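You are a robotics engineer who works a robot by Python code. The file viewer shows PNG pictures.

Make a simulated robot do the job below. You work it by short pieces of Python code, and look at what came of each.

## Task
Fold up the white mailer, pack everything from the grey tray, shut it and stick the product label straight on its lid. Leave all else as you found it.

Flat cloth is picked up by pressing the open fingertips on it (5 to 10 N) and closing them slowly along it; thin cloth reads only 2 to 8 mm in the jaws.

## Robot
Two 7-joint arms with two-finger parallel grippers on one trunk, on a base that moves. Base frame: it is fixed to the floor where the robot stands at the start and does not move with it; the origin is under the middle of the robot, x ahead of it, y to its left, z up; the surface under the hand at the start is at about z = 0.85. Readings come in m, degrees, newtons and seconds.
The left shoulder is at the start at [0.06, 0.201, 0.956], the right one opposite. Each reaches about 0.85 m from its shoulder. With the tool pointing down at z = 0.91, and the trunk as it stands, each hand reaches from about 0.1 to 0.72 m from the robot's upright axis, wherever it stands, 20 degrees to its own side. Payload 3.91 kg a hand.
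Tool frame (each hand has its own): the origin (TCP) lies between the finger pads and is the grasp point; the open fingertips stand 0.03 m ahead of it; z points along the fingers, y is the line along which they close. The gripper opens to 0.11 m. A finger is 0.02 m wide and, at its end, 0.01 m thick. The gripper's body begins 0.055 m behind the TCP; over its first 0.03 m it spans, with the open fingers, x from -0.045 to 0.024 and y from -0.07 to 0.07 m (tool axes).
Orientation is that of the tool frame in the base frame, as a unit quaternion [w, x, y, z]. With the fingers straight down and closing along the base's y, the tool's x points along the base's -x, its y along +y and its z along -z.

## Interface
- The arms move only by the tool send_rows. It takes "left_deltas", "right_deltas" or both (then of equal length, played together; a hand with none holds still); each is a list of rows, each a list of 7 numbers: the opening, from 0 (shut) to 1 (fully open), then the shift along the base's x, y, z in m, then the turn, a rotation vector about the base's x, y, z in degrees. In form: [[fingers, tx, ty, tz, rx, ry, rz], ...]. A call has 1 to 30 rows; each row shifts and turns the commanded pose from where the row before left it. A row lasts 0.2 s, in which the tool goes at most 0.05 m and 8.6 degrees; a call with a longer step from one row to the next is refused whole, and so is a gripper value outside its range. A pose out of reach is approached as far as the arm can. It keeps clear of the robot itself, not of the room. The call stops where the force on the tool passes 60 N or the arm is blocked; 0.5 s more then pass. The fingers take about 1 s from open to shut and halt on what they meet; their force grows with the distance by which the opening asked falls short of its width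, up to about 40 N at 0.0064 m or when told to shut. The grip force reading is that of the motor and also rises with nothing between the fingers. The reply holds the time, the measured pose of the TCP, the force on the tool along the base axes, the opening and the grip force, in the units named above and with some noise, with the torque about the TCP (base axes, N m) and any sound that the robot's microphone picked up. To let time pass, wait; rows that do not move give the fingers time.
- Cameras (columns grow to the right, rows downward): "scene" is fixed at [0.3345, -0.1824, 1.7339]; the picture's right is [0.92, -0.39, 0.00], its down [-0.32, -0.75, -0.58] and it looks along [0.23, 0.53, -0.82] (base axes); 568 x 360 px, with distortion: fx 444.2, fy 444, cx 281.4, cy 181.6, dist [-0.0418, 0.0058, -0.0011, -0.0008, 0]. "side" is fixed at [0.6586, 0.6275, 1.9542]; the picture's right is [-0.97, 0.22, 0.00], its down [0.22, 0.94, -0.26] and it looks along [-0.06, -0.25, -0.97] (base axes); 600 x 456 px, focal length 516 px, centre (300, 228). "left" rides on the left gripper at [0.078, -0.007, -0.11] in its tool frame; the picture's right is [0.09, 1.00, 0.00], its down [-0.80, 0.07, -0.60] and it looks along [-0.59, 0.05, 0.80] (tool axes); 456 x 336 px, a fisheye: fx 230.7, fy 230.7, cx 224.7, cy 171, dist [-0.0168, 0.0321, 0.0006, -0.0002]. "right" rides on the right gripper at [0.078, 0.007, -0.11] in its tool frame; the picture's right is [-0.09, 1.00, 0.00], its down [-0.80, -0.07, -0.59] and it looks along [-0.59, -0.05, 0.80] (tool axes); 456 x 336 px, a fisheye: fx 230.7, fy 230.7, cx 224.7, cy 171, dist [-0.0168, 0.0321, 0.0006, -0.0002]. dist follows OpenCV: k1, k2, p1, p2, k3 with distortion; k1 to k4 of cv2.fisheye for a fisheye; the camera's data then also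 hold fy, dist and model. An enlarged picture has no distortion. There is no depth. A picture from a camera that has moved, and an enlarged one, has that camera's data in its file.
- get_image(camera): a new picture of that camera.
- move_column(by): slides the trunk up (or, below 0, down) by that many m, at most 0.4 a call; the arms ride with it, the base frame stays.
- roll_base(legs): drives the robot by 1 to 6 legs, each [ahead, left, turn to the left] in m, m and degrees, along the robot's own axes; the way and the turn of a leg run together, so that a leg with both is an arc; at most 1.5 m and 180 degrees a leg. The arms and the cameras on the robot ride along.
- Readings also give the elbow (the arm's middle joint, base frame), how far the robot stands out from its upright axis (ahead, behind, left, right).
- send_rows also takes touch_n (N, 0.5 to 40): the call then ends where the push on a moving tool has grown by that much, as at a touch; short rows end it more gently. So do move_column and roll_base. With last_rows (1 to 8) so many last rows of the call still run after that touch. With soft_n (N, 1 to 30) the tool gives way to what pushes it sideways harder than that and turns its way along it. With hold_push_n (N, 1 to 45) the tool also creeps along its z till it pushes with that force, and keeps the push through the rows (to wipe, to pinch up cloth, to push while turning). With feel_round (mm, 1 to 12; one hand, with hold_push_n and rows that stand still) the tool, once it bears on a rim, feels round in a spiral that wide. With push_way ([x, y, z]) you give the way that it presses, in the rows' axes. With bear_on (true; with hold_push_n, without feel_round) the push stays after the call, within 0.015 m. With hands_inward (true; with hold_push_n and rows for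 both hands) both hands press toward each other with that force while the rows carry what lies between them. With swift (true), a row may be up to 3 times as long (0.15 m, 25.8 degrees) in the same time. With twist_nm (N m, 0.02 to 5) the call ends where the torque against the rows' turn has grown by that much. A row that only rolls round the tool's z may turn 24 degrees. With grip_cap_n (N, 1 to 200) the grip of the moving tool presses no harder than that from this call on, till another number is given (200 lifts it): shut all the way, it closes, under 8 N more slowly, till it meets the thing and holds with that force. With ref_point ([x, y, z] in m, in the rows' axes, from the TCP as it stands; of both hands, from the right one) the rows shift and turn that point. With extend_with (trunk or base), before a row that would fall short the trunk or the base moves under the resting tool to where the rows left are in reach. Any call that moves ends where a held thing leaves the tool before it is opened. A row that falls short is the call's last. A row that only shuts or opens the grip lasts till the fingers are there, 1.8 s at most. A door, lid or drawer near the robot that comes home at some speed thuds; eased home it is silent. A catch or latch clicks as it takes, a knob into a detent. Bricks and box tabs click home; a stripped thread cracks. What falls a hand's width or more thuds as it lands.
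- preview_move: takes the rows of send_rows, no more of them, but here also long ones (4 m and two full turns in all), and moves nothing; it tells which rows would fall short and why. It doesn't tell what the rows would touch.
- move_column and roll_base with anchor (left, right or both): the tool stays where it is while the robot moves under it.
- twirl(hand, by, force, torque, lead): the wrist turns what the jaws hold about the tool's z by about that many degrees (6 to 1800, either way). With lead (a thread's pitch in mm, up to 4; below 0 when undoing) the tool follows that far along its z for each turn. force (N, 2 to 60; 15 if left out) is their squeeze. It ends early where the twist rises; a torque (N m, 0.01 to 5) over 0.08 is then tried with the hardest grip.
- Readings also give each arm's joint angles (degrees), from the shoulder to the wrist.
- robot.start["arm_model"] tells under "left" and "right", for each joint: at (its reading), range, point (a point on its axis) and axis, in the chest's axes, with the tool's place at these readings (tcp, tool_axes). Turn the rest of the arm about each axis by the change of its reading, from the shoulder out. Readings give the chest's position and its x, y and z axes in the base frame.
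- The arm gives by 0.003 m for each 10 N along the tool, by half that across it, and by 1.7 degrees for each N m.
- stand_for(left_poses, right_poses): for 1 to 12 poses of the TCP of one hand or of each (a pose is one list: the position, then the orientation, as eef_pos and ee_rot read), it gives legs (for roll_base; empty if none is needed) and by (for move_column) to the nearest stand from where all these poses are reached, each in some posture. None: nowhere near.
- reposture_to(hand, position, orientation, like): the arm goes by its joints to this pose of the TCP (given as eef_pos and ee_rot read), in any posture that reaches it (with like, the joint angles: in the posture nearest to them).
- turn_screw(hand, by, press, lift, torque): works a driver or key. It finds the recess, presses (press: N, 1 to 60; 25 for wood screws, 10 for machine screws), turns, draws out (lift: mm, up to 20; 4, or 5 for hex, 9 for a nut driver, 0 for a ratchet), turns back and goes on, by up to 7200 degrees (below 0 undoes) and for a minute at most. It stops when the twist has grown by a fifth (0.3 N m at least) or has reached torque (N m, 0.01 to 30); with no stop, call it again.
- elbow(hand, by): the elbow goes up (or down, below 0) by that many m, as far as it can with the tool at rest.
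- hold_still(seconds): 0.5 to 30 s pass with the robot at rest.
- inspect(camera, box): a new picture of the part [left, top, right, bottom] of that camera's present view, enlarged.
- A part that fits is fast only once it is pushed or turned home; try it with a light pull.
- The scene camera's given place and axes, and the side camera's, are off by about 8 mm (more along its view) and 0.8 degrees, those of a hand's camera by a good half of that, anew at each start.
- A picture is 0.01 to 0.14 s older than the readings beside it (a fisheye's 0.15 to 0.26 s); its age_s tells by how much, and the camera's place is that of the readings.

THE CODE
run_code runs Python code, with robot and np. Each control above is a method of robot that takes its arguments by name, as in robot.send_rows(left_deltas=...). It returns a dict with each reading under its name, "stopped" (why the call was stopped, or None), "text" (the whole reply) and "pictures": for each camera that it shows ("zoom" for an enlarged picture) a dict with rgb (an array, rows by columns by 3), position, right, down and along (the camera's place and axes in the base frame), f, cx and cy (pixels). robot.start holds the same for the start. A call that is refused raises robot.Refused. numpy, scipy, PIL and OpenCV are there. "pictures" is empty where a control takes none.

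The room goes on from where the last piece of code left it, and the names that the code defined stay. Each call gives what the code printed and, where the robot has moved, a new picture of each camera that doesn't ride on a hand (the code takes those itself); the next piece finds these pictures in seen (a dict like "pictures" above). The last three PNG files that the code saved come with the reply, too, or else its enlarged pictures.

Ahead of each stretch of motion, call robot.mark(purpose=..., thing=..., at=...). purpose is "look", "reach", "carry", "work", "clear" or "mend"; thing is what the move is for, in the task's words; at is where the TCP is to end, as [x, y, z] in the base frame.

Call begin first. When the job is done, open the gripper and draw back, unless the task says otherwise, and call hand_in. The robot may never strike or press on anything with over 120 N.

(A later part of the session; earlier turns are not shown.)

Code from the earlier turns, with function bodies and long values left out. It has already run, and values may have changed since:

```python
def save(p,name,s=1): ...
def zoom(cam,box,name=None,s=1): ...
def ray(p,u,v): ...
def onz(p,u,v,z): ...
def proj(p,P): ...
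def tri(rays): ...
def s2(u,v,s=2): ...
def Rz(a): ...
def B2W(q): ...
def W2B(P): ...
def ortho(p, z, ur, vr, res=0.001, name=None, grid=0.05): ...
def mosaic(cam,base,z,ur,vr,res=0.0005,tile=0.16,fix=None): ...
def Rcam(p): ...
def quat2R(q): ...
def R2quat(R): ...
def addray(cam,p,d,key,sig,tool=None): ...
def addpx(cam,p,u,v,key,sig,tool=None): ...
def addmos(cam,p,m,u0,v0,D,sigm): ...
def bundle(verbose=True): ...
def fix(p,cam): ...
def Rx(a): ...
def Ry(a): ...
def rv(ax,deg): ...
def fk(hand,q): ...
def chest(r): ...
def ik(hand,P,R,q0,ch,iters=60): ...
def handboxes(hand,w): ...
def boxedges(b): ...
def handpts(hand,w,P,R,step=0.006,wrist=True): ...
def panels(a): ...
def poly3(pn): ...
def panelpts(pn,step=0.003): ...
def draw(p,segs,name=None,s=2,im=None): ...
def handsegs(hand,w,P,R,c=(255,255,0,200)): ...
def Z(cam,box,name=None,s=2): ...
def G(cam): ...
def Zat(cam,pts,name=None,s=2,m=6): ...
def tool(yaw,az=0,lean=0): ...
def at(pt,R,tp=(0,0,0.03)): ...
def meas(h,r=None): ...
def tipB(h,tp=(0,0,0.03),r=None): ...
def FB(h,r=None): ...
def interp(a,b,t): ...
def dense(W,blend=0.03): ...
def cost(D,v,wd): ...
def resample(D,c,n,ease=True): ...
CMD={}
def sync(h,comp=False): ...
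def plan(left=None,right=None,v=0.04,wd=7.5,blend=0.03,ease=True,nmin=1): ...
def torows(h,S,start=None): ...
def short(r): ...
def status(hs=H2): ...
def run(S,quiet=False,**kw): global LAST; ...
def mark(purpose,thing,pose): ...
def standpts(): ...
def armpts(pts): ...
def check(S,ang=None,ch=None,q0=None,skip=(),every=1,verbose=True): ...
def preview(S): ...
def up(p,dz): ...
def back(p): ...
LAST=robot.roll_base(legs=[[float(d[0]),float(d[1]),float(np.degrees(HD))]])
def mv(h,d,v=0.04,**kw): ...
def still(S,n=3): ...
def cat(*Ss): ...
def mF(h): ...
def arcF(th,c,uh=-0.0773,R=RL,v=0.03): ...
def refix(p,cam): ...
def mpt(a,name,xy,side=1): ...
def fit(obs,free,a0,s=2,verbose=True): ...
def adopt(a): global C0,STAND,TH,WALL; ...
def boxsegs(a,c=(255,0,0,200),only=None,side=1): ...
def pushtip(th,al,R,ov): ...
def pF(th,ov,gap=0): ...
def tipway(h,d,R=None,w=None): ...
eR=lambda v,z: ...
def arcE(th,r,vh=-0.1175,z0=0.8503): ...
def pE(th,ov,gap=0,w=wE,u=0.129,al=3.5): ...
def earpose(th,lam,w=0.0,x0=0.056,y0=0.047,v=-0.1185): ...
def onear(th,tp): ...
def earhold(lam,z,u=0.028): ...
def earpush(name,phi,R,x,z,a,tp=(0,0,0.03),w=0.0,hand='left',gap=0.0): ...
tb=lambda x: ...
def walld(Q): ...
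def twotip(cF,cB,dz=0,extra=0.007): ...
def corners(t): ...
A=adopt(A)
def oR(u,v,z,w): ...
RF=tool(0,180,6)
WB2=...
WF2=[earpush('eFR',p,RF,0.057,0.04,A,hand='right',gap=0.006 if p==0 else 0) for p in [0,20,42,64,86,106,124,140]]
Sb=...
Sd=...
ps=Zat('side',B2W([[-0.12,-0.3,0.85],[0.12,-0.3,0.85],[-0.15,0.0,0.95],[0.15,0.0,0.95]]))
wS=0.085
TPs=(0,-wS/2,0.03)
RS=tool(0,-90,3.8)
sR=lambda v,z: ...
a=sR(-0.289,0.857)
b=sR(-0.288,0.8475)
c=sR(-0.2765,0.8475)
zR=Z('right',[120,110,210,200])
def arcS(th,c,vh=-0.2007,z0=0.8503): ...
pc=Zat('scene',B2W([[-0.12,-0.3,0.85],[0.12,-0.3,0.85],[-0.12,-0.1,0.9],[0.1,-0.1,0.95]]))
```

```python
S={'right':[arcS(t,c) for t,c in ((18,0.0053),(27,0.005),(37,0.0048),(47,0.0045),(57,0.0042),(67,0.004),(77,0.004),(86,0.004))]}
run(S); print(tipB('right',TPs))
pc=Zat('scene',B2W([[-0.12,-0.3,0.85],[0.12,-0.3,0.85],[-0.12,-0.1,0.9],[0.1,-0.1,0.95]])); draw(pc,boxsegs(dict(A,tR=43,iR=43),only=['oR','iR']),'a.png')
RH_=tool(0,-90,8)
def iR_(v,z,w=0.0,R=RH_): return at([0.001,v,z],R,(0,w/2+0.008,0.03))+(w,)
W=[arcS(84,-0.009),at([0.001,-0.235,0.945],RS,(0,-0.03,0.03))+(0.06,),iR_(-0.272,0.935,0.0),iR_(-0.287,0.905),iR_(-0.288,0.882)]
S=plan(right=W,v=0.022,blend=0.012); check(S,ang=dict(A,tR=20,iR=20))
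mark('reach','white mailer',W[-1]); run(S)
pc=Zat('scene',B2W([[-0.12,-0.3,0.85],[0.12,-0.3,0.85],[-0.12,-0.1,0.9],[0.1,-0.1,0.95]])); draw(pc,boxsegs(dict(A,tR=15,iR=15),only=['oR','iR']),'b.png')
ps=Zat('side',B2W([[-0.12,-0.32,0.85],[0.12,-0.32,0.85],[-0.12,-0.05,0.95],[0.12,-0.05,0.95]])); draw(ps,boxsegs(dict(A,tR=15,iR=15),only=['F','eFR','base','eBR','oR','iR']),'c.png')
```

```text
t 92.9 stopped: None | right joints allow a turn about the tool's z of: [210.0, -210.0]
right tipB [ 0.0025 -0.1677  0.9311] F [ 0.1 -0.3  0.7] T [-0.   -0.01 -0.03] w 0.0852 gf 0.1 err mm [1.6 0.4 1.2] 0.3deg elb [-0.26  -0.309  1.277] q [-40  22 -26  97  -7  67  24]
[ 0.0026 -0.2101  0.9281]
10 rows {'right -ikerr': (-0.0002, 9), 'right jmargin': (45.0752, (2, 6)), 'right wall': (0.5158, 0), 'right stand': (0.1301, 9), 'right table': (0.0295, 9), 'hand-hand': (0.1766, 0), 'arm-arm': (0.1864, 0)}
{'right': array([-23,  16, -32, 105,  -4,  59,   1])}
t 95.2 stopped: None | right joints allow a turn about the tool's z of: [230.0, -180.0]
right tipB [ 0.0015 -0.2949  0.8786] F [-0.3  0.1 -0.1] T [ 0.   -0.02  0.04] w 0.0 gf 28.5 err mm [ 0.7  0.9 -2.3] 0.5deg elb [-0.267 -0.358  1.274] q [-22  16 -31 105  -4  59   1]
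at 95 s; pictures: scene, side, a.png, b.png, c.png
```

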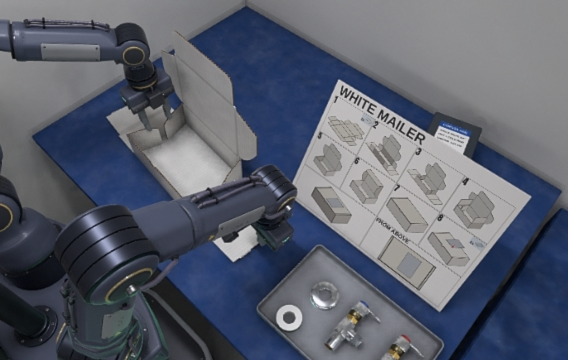

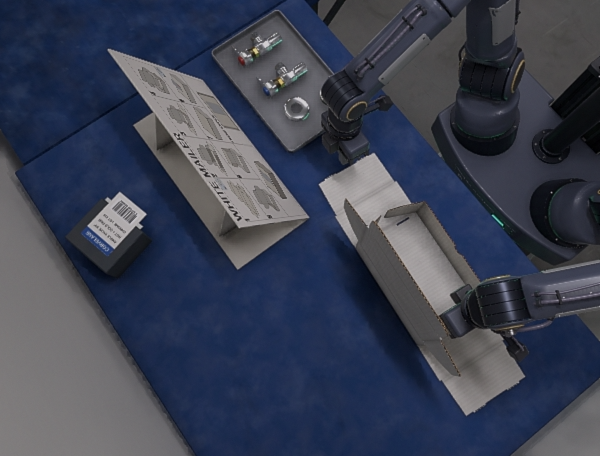

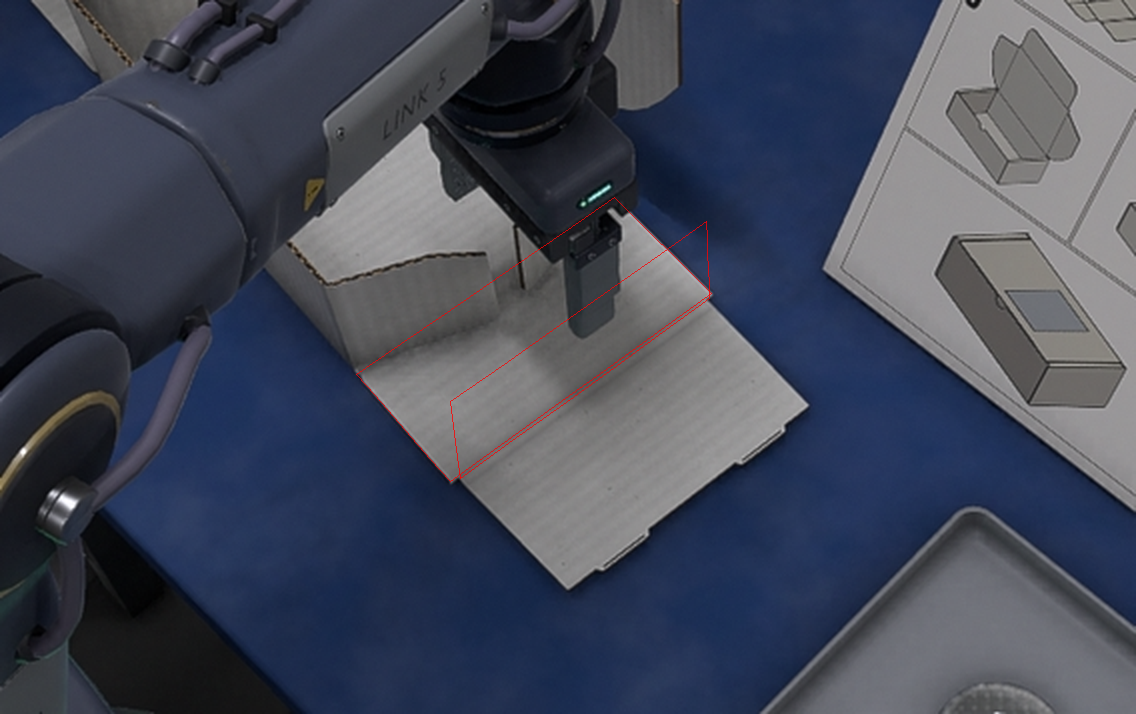

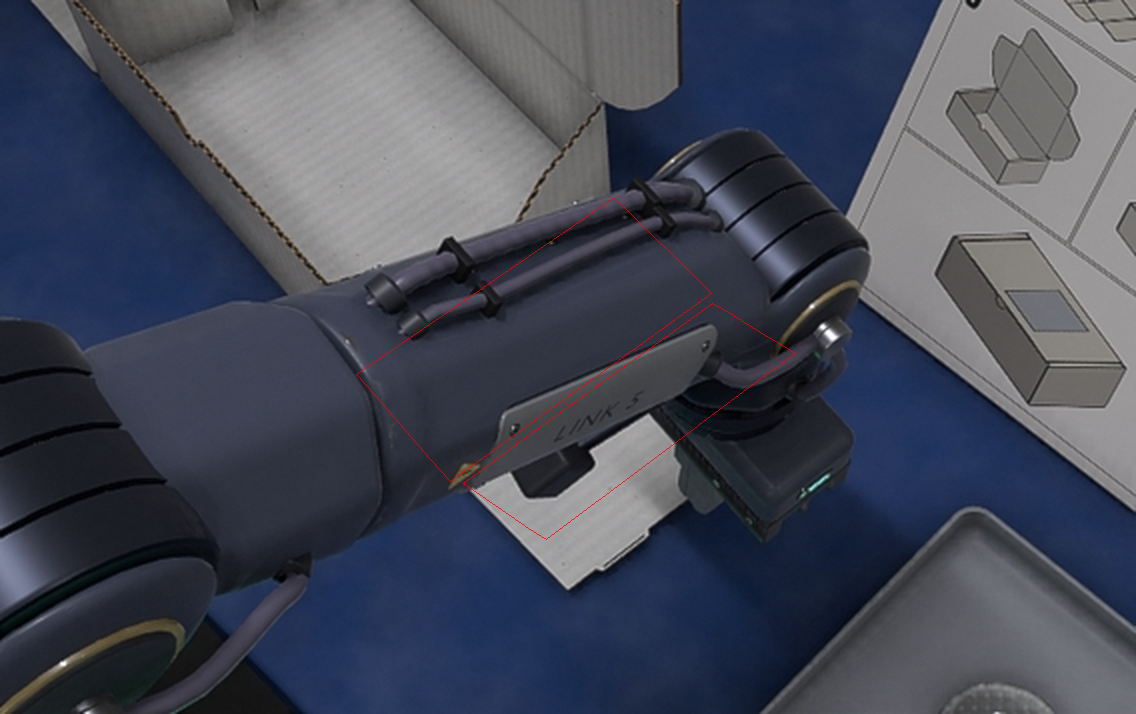

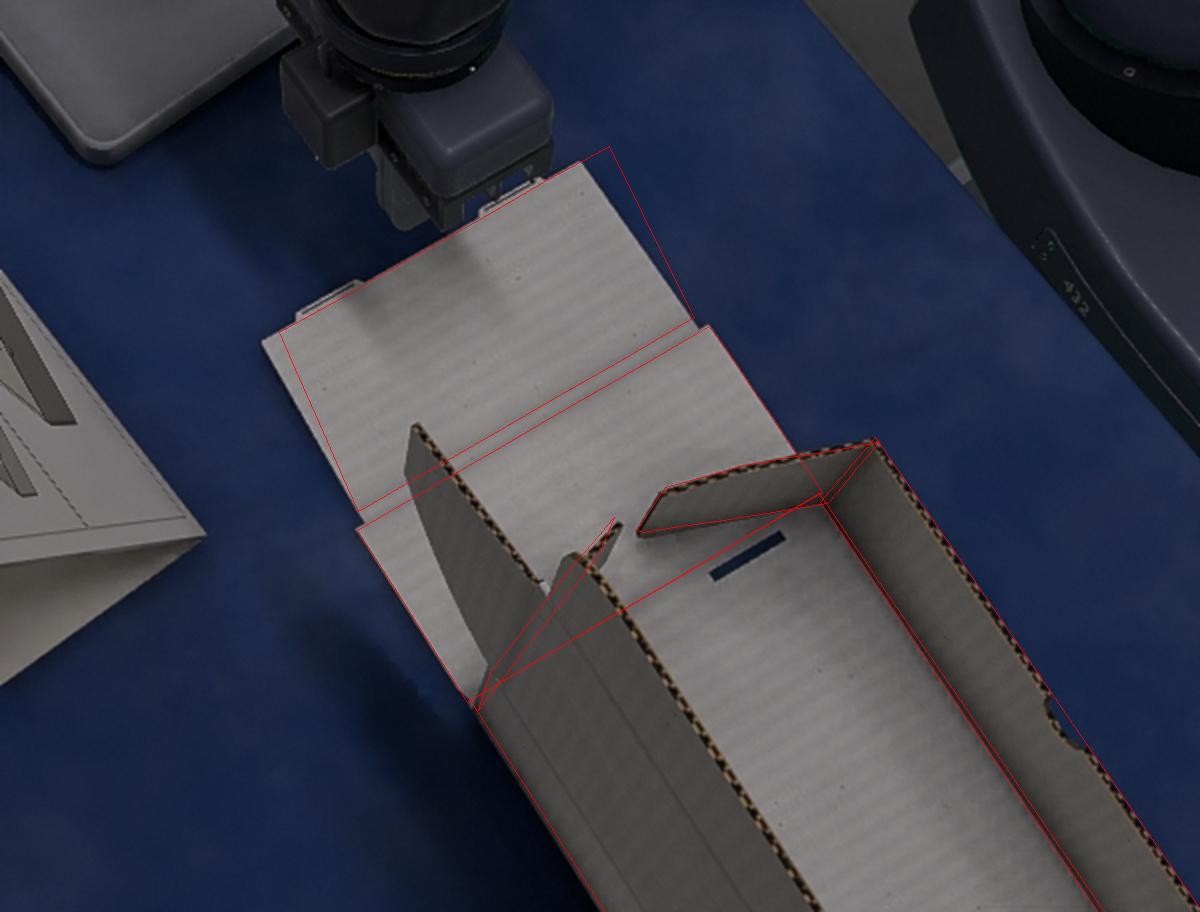

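```python
pc=Zat('scene',B2W([[-0.085,-0.3,0.85],[0.0,-0.3,0.85],[-0.085,-0.2,0.86]])); draw(pc,boxsegs(A,only=['oR','iR']),'a.png')
ps=Zat('side',B2W([[-0.09,-0.3,0.85],[0.09,-0.3,0.85],[-0.09,-0.18,0.86],[0.09,-0.18,0.86]])); draw(ps,boxsegs(A,only=['oR','iR']),'b.png')
zR=Z('right',[150,40,400,230]); zR['s']=2.4; draw(zR,boxsegs(A,only=['oR','iR']),'c.png',2.4)
```

```text
at 95 s; pictures: a.png, b.png, c.png
```

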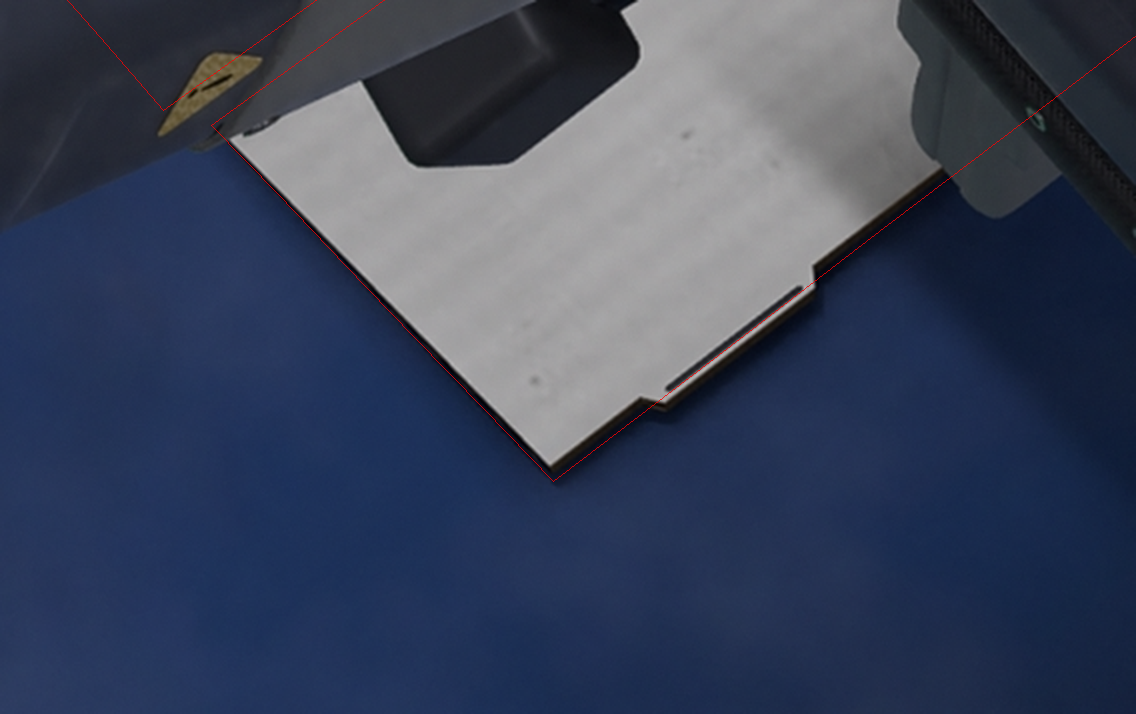

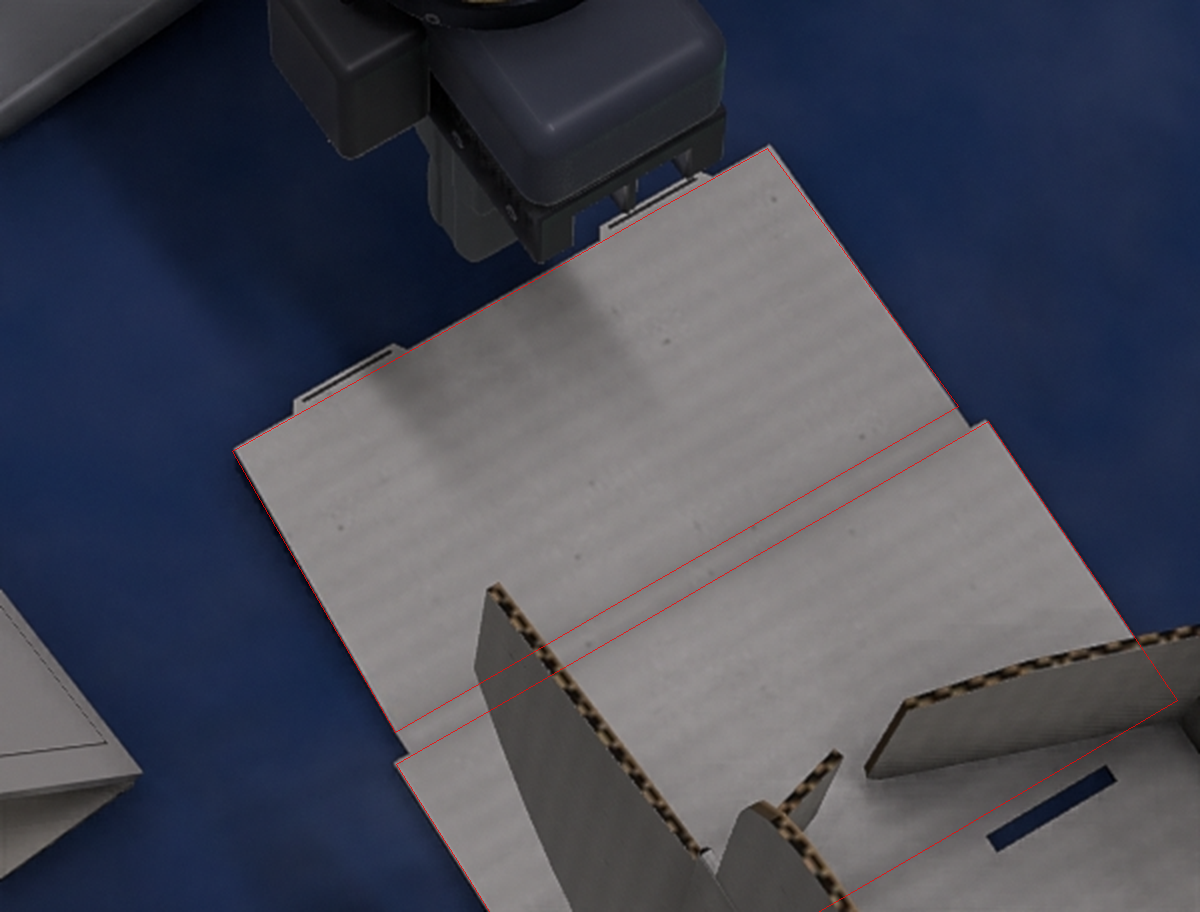

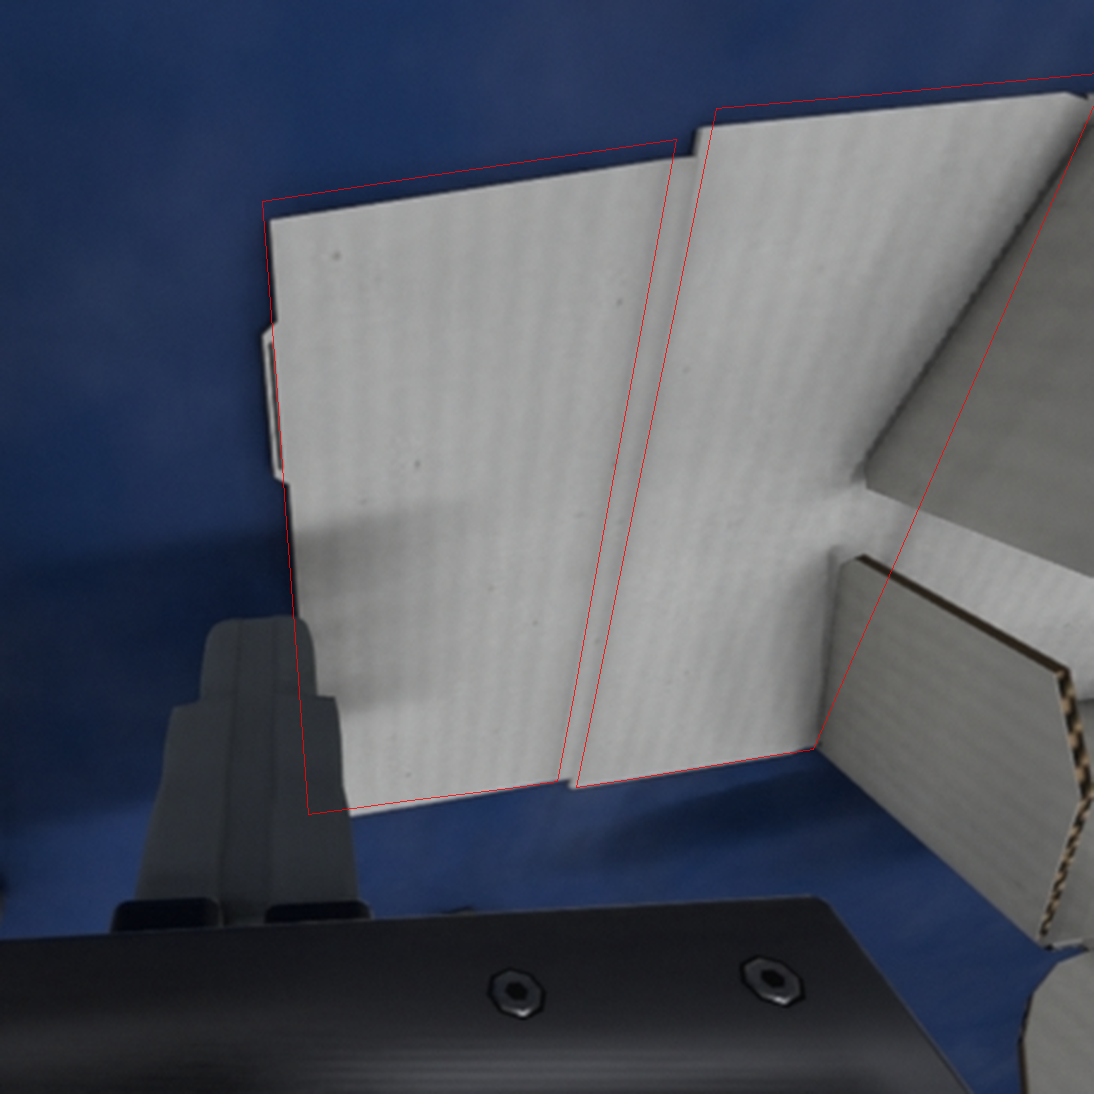

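```python
import inspect as _ins
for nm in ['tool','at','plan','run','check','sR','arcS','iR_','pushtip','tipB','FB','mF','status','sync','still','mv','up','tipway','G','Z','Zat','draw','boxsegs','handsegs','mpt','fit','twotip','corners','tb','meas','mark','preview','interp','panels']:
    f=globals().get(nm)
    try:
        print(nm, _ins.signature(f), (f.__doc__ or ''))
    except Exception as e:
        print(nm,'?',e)
print(A)
print(CMD)
try:
    status()
except Exception as e: print(e)
print(TPs,wS,RS)
p=G('side'); q=G('scene')
```

```text
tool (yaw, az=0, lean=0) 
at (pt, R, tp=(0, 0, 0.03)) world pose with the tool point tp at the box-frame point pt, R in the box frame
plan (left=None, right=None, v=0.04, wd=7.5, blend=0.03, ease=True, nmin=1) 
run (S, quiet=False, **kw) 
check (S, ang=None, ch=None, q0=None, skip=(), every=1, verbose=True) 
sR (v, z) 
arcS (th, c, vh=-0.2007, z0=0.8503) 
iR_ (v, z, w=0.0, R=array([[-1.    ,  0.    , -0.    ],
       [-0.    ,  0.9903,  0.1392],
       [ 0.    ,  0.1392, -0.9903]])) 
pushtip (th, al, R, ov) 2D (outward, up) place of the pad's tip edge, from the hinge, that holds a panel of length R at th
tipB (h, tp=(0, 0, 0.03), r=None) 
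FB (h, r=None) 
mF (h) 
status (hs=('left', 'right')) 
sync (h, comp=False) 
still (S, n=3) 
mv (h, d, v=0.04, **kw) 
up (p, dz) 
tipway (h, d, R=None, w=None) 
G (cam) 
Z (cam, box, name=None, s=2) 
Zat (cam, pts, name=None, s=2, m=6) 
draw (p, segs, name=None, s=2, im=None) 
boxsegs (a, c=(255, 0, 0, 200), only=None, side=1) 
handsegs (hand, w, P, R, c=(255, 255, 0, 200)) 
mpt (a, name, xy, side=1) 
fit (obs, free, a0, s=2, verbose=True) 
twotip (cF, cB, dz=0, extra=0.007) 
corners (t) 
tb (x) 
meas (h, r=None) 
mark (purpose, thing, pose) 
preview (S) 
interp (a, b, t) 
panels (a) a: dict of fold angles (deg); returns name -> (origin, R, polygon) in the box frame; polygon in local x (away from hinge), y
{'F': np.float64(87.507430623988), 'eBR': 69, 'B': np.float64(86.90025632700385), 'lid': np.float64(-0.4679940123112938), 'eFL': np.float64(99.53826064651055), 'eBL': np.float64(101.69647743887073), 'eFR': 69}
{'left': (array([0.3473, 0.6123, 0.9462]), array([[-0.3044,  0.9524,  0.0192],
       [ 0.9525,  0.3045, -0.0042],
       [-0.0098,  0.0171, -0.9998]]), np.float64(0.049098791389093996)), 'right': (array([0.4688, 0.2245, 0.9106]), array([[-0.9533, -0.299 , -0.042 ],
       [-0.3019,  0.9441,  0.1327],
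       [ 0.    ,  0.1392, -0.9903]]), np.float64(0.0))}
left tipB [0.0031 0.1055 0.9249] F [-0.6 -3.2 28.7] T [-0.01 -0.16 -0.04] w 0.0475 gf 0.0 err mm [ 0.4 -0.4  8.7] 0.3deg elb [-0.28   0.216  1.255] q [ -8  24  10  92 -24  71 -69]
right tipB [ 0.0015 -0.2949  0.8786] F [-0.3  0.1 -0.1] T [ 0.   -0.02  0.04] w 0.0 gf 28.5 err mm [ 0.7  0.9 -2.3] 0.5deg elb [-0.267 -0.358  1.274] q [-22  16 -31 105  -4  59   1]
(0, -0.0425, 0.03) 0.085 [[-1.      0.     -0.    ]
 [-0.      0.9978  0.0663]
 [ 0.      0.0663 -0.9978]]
at 95 s; pictures: none, as the robot has not moved
```

```python
p=Zat('side',[B2W(np.array(x)) for x in [(-0.14,-0.34,0.85),(0.14,-0.34,0.85),(-0.14,0.3,0.85),(0.14,0.3,1.0)]],'a.png')
q=Zat('scene',[B2W(np.array(x)) for x in [(-0.12,-0.33,0.85),(0.12,-0.33,0.85),(-0.12,0.3,0.85),(0.14,0.3,1.1)]],'b.png')
r=G('right'); save(r['rgb'],'c.png')
```

```text
at 95 s; pictures: a.png, b.png, c.png
```

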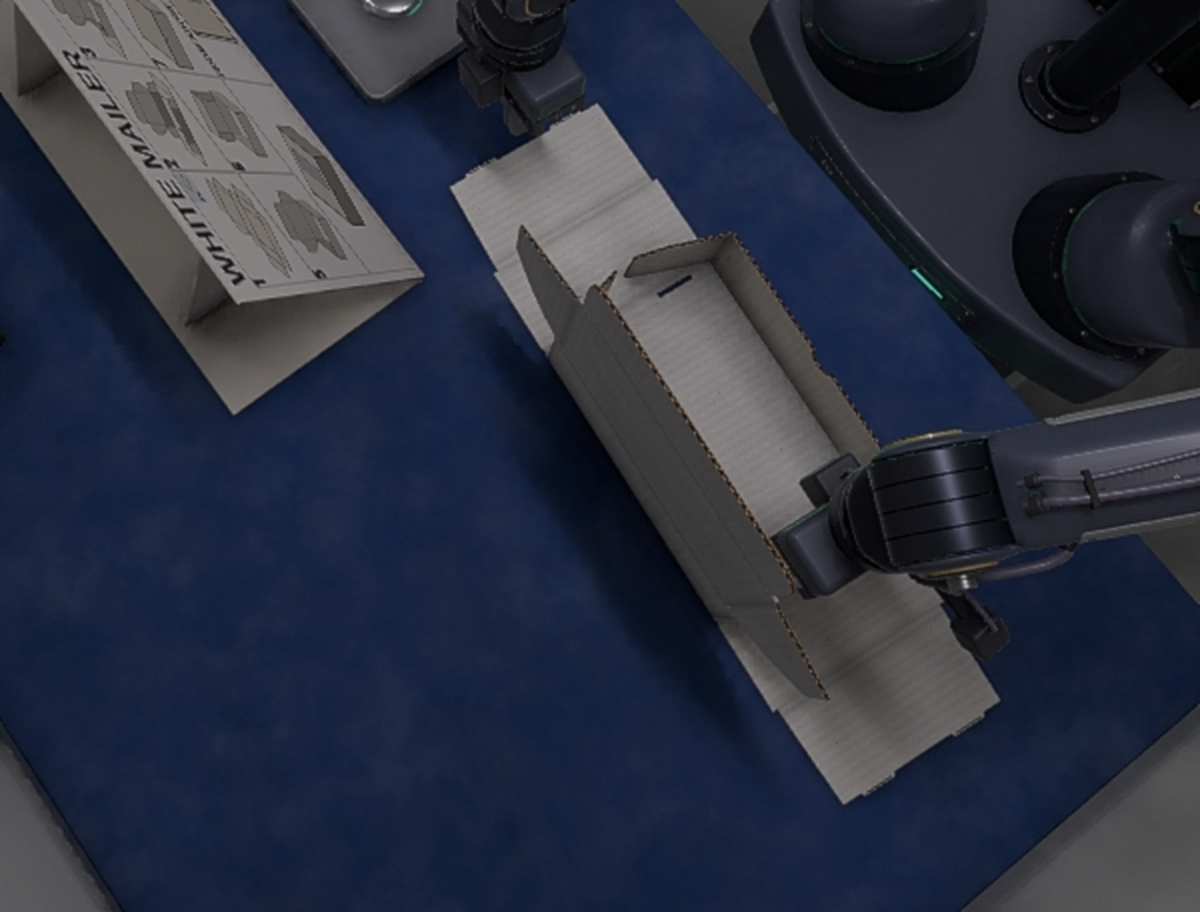

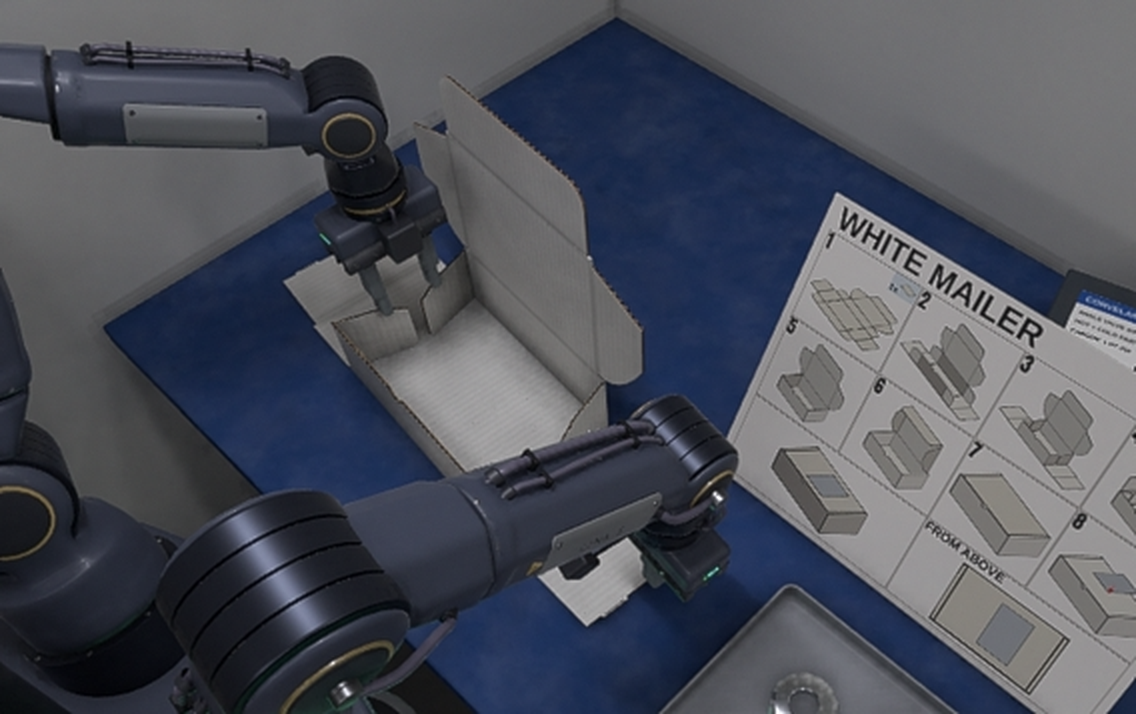

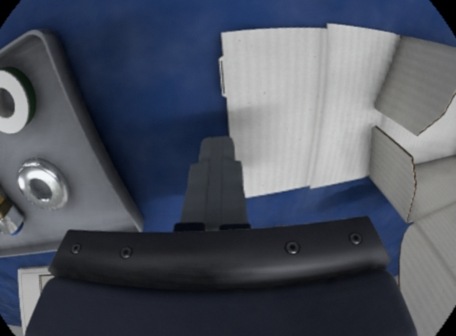

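```python
import dis
for th in (0,12,45,60,80):
    ps=arcS(th,0.0055)
    print(th, np.round(W2B(ps[0]+ps[1]@np.array(TPs)),4), ps[2])
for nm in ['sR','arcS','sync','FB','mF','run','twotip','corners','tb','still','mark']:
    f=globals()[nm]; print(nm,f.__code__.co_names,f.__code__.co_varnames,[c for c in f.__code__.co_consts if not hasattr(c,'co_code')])
print(LAST.keys() if isinstance(LAST,dict) else type(LAST))
print(FB('right'),FB('left'))
for t in (70,75,80,87,90): 
    try: print(t,corners(t))
    except Exception as e: print(e)
```

```text
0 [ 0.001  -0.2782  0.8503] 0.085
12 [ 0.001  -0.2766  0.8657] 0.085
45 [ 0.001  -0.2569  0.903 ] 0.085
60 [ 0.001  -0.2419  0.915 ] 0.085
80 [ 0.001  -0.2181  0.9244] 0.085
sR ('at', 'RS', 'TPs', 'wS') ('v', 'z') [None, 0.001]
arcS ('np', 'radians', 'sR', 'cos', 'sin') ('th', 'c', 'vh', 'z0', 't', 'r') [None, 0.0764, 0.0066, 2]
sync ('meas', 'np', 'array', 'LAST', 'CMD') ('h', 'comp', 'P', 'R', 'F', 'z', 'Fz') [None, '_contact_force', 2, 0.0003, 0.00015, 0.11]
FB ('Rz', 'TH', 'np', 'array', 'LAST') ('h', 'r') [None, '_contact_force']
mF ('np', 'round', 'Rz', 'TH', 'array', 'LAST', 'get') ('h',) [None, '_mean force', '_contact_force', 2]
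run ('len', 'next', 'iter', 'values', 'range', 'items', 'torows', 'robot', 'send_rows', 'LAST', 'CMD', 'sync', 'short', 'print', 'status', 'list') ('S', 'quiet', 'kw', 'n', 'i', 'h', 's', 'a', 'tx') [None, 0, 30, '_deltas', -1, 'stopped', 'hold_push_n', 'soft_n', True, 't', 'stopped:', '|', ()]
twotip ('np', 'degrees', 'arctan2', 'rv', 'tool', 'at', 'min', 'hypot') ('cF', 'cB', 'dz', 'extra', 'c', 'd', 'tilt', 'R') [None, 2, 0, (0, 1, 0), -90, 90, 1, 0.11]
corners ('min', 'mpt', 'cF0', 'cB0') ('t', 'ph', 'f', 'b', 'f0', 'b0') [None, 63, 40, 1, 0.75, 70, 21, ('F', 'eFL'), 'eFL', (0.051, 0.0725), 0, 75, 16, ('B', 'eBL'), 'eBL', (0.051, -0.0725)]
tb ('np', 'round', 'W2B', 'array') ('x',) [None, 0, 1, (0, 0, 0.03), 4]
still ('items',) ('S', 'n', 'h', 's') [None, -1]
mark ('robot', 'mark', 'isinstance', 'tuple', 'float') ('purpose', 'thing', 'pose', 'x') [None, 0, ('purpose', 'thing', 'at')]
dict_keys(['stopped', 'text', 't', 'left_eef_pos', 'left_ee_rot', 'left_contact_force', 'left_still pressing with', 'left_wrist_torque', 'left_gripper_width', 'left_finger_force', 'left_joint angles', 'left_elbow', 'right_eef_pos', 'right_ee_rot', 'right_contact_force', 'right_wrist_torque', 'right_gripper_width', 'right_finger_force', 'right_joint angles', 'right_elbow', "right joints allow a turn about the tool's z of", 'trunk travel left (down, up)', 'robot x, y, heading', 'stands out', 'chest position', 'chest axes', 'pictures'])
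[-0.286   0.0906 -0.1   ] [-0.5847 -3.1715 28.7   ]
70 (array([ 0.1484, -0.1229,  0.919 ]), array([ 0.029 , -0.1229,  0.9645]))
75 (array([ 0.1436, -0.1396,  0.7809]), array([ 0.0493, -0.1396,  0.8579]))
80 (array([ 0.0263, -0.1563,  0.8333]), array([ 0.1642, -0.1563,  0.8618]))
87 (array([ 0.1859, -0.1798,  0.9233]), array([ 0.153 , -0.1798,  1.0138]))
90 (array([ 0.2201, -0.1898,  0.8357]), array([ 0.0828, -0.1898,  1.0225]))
at 95 s; pictures: none, as the robot has not moved
```

```python
sync('right')
def arc2(th,c,vh=-0.2012,z0=0.8509):
    t=np.radians(th); t1=np.radians(min(th/2,20))
    s=0.0066*np.cos(t1)+(0.0764-c)*np.cos(t); h=0.0066*np.sin(t1)+(0.0764-c)*np.sin(t)
    return sR(vh-s,z0+h)
def rad(th):
    F=FB('right'); t=np.radians(th)
    return round(-F[1]*np.cos(t)+F[2]*np.sin(t),1), round(F[1]*np.sin(t)+F[2]*np.cos(t),1)
S=plan(right=[sR(-0.2915,0.872),sR(-0.2895,0.856)],v=0.02)
S['right']=S['right']
check(S)
print(len(S['right']))
mark('reach','right inner wall of the mailer',sR(-0.2895,0.8465))
run(still(S,2))
print(tipB('right',TPs))
```

```text
6 rows {'right -ikerr': (-0.0001, 5), 'right jmargin': (44.9355, (5, 4)), 'right wall': (0.5511, 5), 'right stand': (0.1238, 3), 'right table': (0.0053, 5), 'hand-hand': (0.2556, 5), 'arm-arm': (0.2654, 5)}
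{'right': array([-29,  22, -30, 107,  -7,  54,  12])}
6
t 96.9 stopped: None | right joints allow a turn about the tool's z of: [220.0, -200.0]
right tipB [ 0.0028 -0.2479  0.8615] F [-0.  -0.1 -0.5] T [ 0.01 -0.03  0.  ] w 0.0848 gf 0.1 err mm [ 1.7 -0.7  2.6] 0.3deg elb [-0.248 -0.326  1.272] q [-29  21 -29 107  -8  55  12]
[ 0.0029 -0.2904  0.8588]
at 97 s; pictures: scene, side
```

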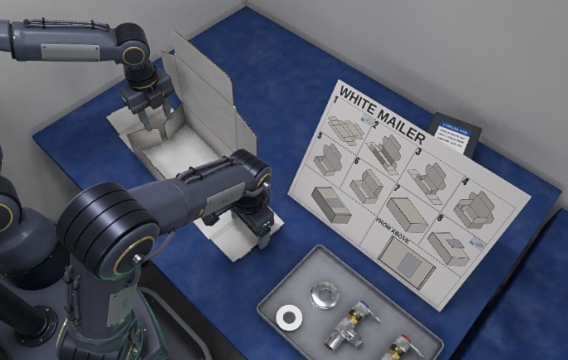

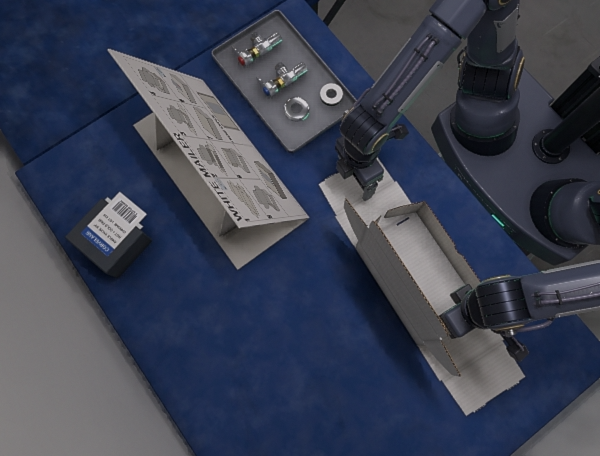

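```python
sync('right')
mark('work','right inner wall of the mailer',arc2(80,0.006))
S=plan(right=[sR(-0.289,0.8475)],v=0.008,ease=False)
S2={'right':S['right']+[sR(-0.285,0.8478),sR(-0.281,0.8482),sR(-0.2775,0.8488)]}
run(still(S2,1))
print(tipB('right',TPs),rad(0))
```

```text
t 98.3 stopped: None | right joints allow a turn about the tool's z of: [220.0, -200.0]
right tipB [-0.     -0.2402  0.853 ] F [  2.  -11.    4.9] T [-0.6   0.01  0.12] w 0.0859 gf 5.2 err mm [-1.1 -4.4  1.4] 1.3deg elb [-0.243 -0.322  1.271] q [-30  23 -29 108  -9  53  15]
[ 0.     -0.2826  0.8512] (np.float64(11.0), np.float64(4.9))
at 98 s; pictures: scene, side
```

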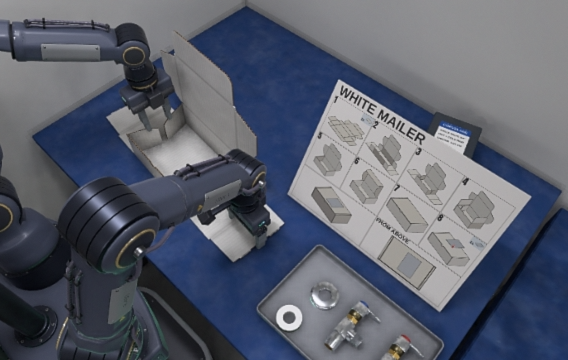

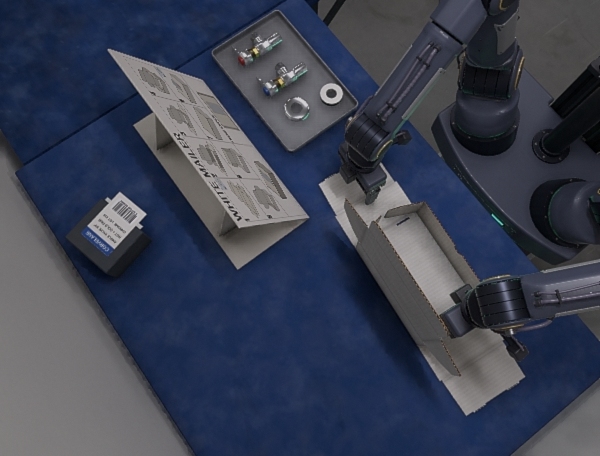

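```python
c=0.0068; th=0
for th2 in (12,28,44,58,70,82):
    n=3
    rows=[arc2(th+(th2-th)*(i+1)/n,c) for i in range(n)]
    run({'right':rows},quiet=True)
    th=th2
    Fr,Fp=rad(th); t=tipB('right',TPs)
    print(th,'c',round(c*1000,1),'Fr,Fp',Fr,Fp,'tip',t,'r',round(np.hypot(-t[1]-0.2012,t[2]-0.8509),4),LAST['stopped'])
    if Fr<2.5 or LAST['stopped']: break
    c+=np.clip((9.5-Fr)*0.0004,-0.0015,0.002)
status()
```

```text
t 99.2 stopped: None | right joints allow a turn about the tool's z of: [220.0, -200.0]
12 c 6.8 Fr,Fp 11.3 -0.8 tip [ 0.     -0.28    0.8669] r 0.0804 None
t 100.3 stopped: None | right joints allow a turn about the tool's z of: [220.0, -200.0]
28 c 6.1 Fr,Fp 7.6 -1.6 tip [-0.0012 -0.2717  0.8858] r 0.0786 None
t 101.2 stopped: None | right joints allow a turn about the tool's z of: [220.0, -200.0]
44 c 6.8 Fr,Fp 5.0 -3.1 tip [-0.0016 -0.2588  0.9015] r 0.0766 None
t 102.3 stopped: None | right joints allow a turn about the tool's z of: [210.0, -200.0]
58 c 8.6 Fr,Fp 2.4 -2.9 tip [ 0.0003 -0.2452  0.9118] r 0.0752 None
left tipB [0.003  0.1053 0.9247] F [ 0.3 -3.1 27.9] T [-0.02 -0.15 -0.01] w 0.0477 gf 0.0 err mm [ 0.4 -0.6  8.5] 0.3deg elb [-0.28   0.216  1.255] q [ -8  24  10  92 -24  71 -69]
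right tipB [ 0.0004 -0.2028  0.9145] F [-0.  -3.8  0.5] T [-0.1  -0.03 -0.01] w 0.0851 gf 1.6 err mm [-0.8 -1.8  1. ] 0.3deg elb [-0.261 -0.324  1.278] q [-36  19 -27 102  -9  64  21]
at 102 s; pictures: scene, side
```

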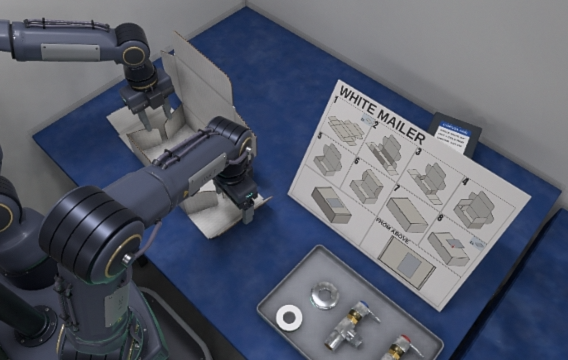

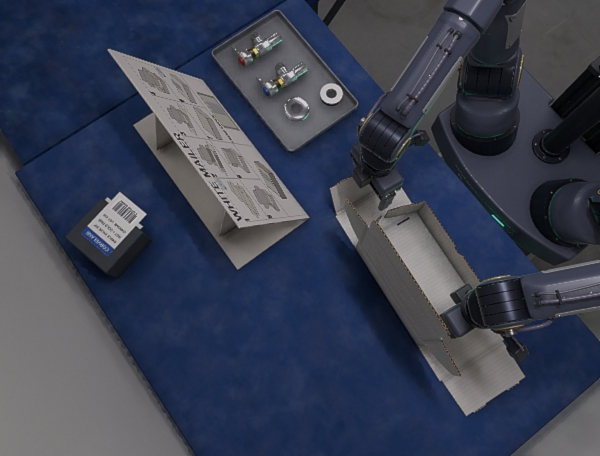

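```python
p=Zat('scene',[B2W(np.array(x)) for x in [(-0.1,-0.3,0.85),(0.1,-0.3,0.85),(-0.1,-0.1,0.85),(0.1,-0.1,0.95)]],'a.png')
r=Z('right',[100,0,400,240],'b.png')
q=Zat('side',[B2W(np.array(x)) for x in [(-0.1,-0.3,0.85),(0.1,-0.3,0.85),(-0.1,-0.1,0.85),(0.1,-0.1,0.95)]],'c.png')
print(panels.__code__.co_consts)
```

```text
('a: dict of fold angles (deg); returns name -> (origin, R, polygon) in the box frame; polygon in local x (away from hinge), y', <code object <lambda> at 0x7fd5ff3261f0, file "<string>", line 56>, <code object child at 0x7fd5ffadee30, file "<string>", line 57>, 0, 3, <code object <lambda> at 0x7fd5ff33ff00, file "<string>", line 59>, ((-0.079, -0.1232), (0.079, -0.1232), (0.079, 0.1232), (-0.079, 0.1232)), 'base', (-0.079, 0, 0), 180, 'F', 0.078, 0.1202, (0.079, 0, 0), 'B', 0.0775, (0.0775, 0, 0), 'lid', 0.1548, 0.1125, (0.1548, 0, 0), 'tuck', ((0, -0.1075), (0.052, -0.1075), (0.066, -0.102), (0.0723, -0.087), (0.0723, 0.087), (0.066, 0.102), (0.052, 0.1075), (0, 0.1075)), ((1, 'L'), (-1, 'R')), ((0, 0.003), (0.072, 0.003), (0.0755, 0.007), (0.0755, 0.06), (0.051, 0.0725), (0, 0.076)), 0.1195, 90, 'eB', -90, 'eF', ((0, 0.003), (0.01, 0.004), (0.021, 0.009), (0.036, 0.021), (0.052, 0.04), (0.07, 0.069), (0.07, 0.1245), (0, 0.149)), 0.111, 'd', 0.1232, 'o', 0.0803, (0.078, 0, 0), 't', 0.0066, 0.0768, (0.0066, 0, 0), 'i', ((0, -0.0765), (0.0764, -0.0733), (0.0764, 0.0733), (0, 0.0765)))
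at 102 s; pictures: a.png, b.png, c.png
```

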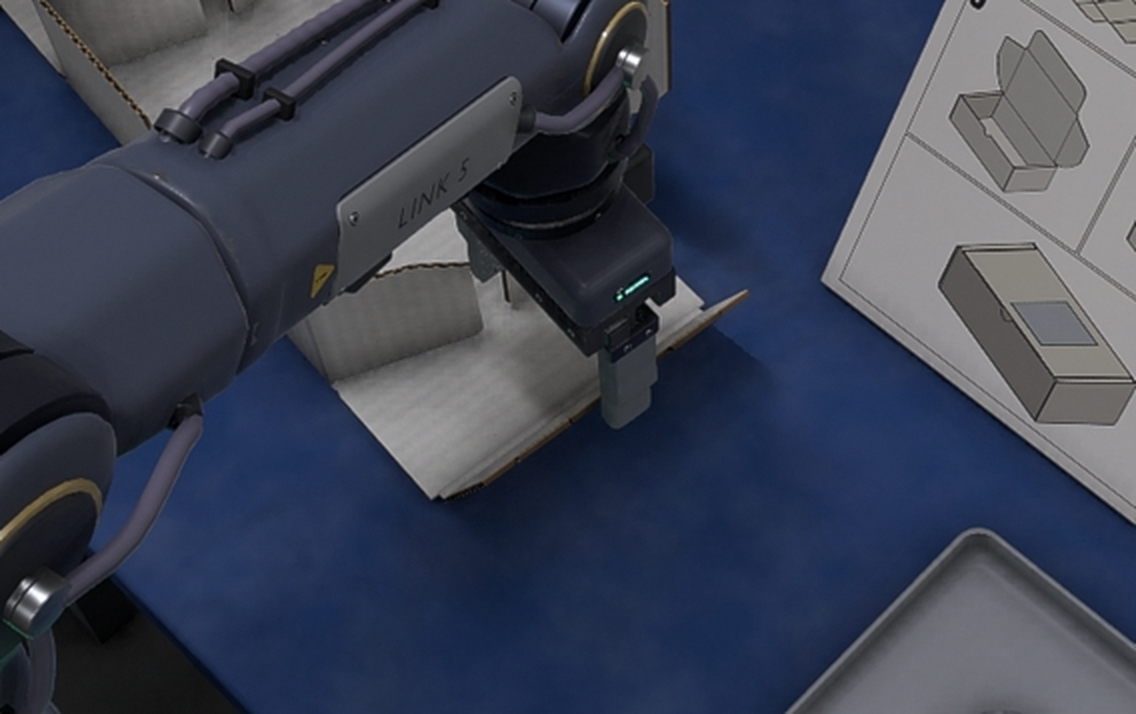

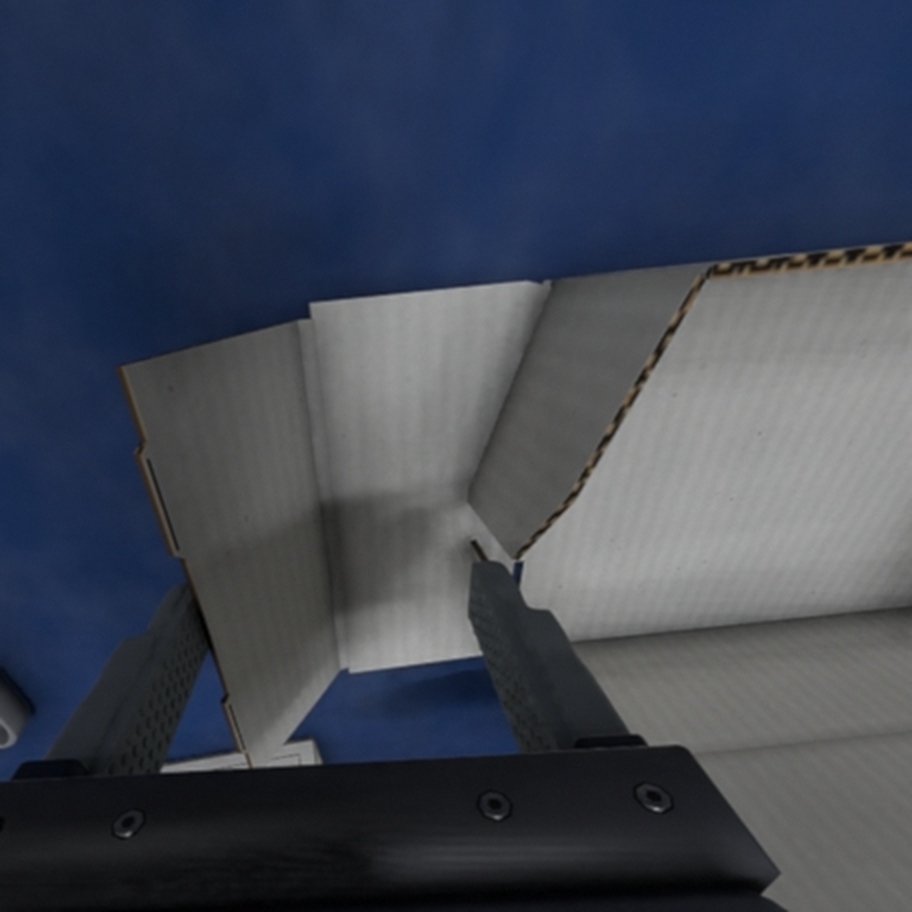

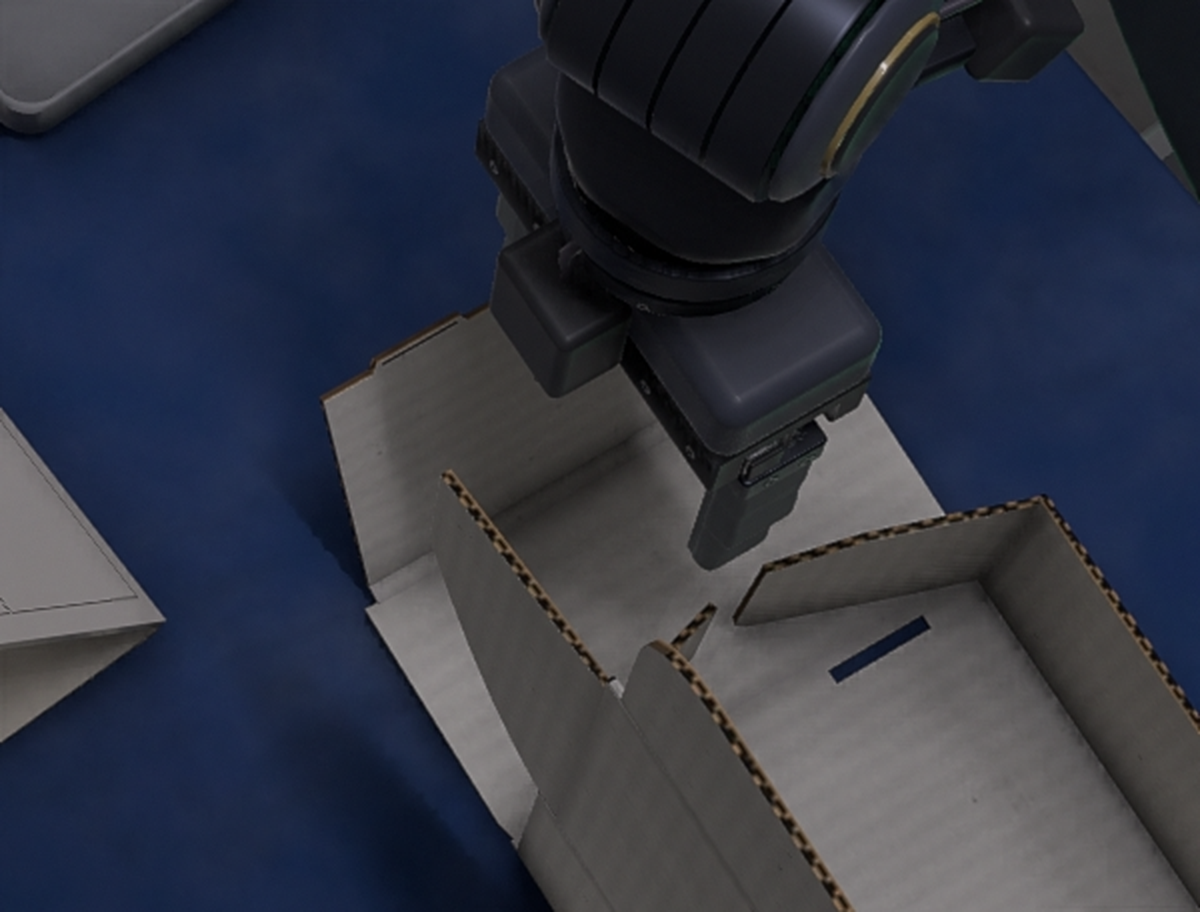

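```python
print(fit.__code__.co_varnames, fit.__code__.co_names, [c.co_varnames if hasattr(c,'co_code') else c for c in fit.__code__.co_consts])
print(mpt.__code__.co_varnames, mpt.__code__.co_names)
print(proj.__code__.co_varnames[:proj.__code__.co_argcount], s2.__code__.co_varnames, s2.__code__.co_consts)
A2=dict(A); A2.update(oR=3,tR=25,iR=33)
for nm,pp in (('scene',p),('right',r),('side',q)):
    print(nm,pp.get('s'),pp['rgb'].shape)
print(mpt(A2,'iR',(0.0764,0.0733)),mpt(A2,'iR',(0.0764,-0.0733)))
draw(q,boxsegs(A2,only=['oR','tR','iR','eFR','eBR','F','B']),'c.png')
draw(r,boxsegs(A2,only=['oR','tR','iR','eFR','eBR','F','B']),'b.png')
draw(p,boxsegs(A2,only=['oR','tR','iR','eFR','eBR','F','B']),'a.png')
```

```text
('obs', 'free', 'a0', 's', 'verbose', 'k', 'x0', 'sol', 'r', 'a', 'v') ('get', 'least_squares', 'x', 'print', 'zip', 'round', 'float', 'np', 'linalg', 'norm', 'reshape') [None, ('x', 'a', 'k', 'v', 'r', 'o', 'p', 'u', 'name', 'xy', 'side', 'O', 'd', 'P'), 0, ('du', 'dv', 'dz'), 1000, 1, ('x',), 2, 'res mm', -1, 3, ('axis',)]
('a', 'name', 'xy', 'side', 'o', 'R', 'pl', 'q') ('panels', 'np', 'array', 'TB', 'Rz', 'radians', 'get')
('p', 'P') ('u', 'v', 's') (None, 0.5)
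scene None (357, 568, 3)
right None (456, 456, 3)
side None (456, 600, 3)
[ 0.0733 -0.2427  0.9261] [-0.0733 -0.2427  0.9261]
at 102 s; pictures: c.png, b.png, a.png
```

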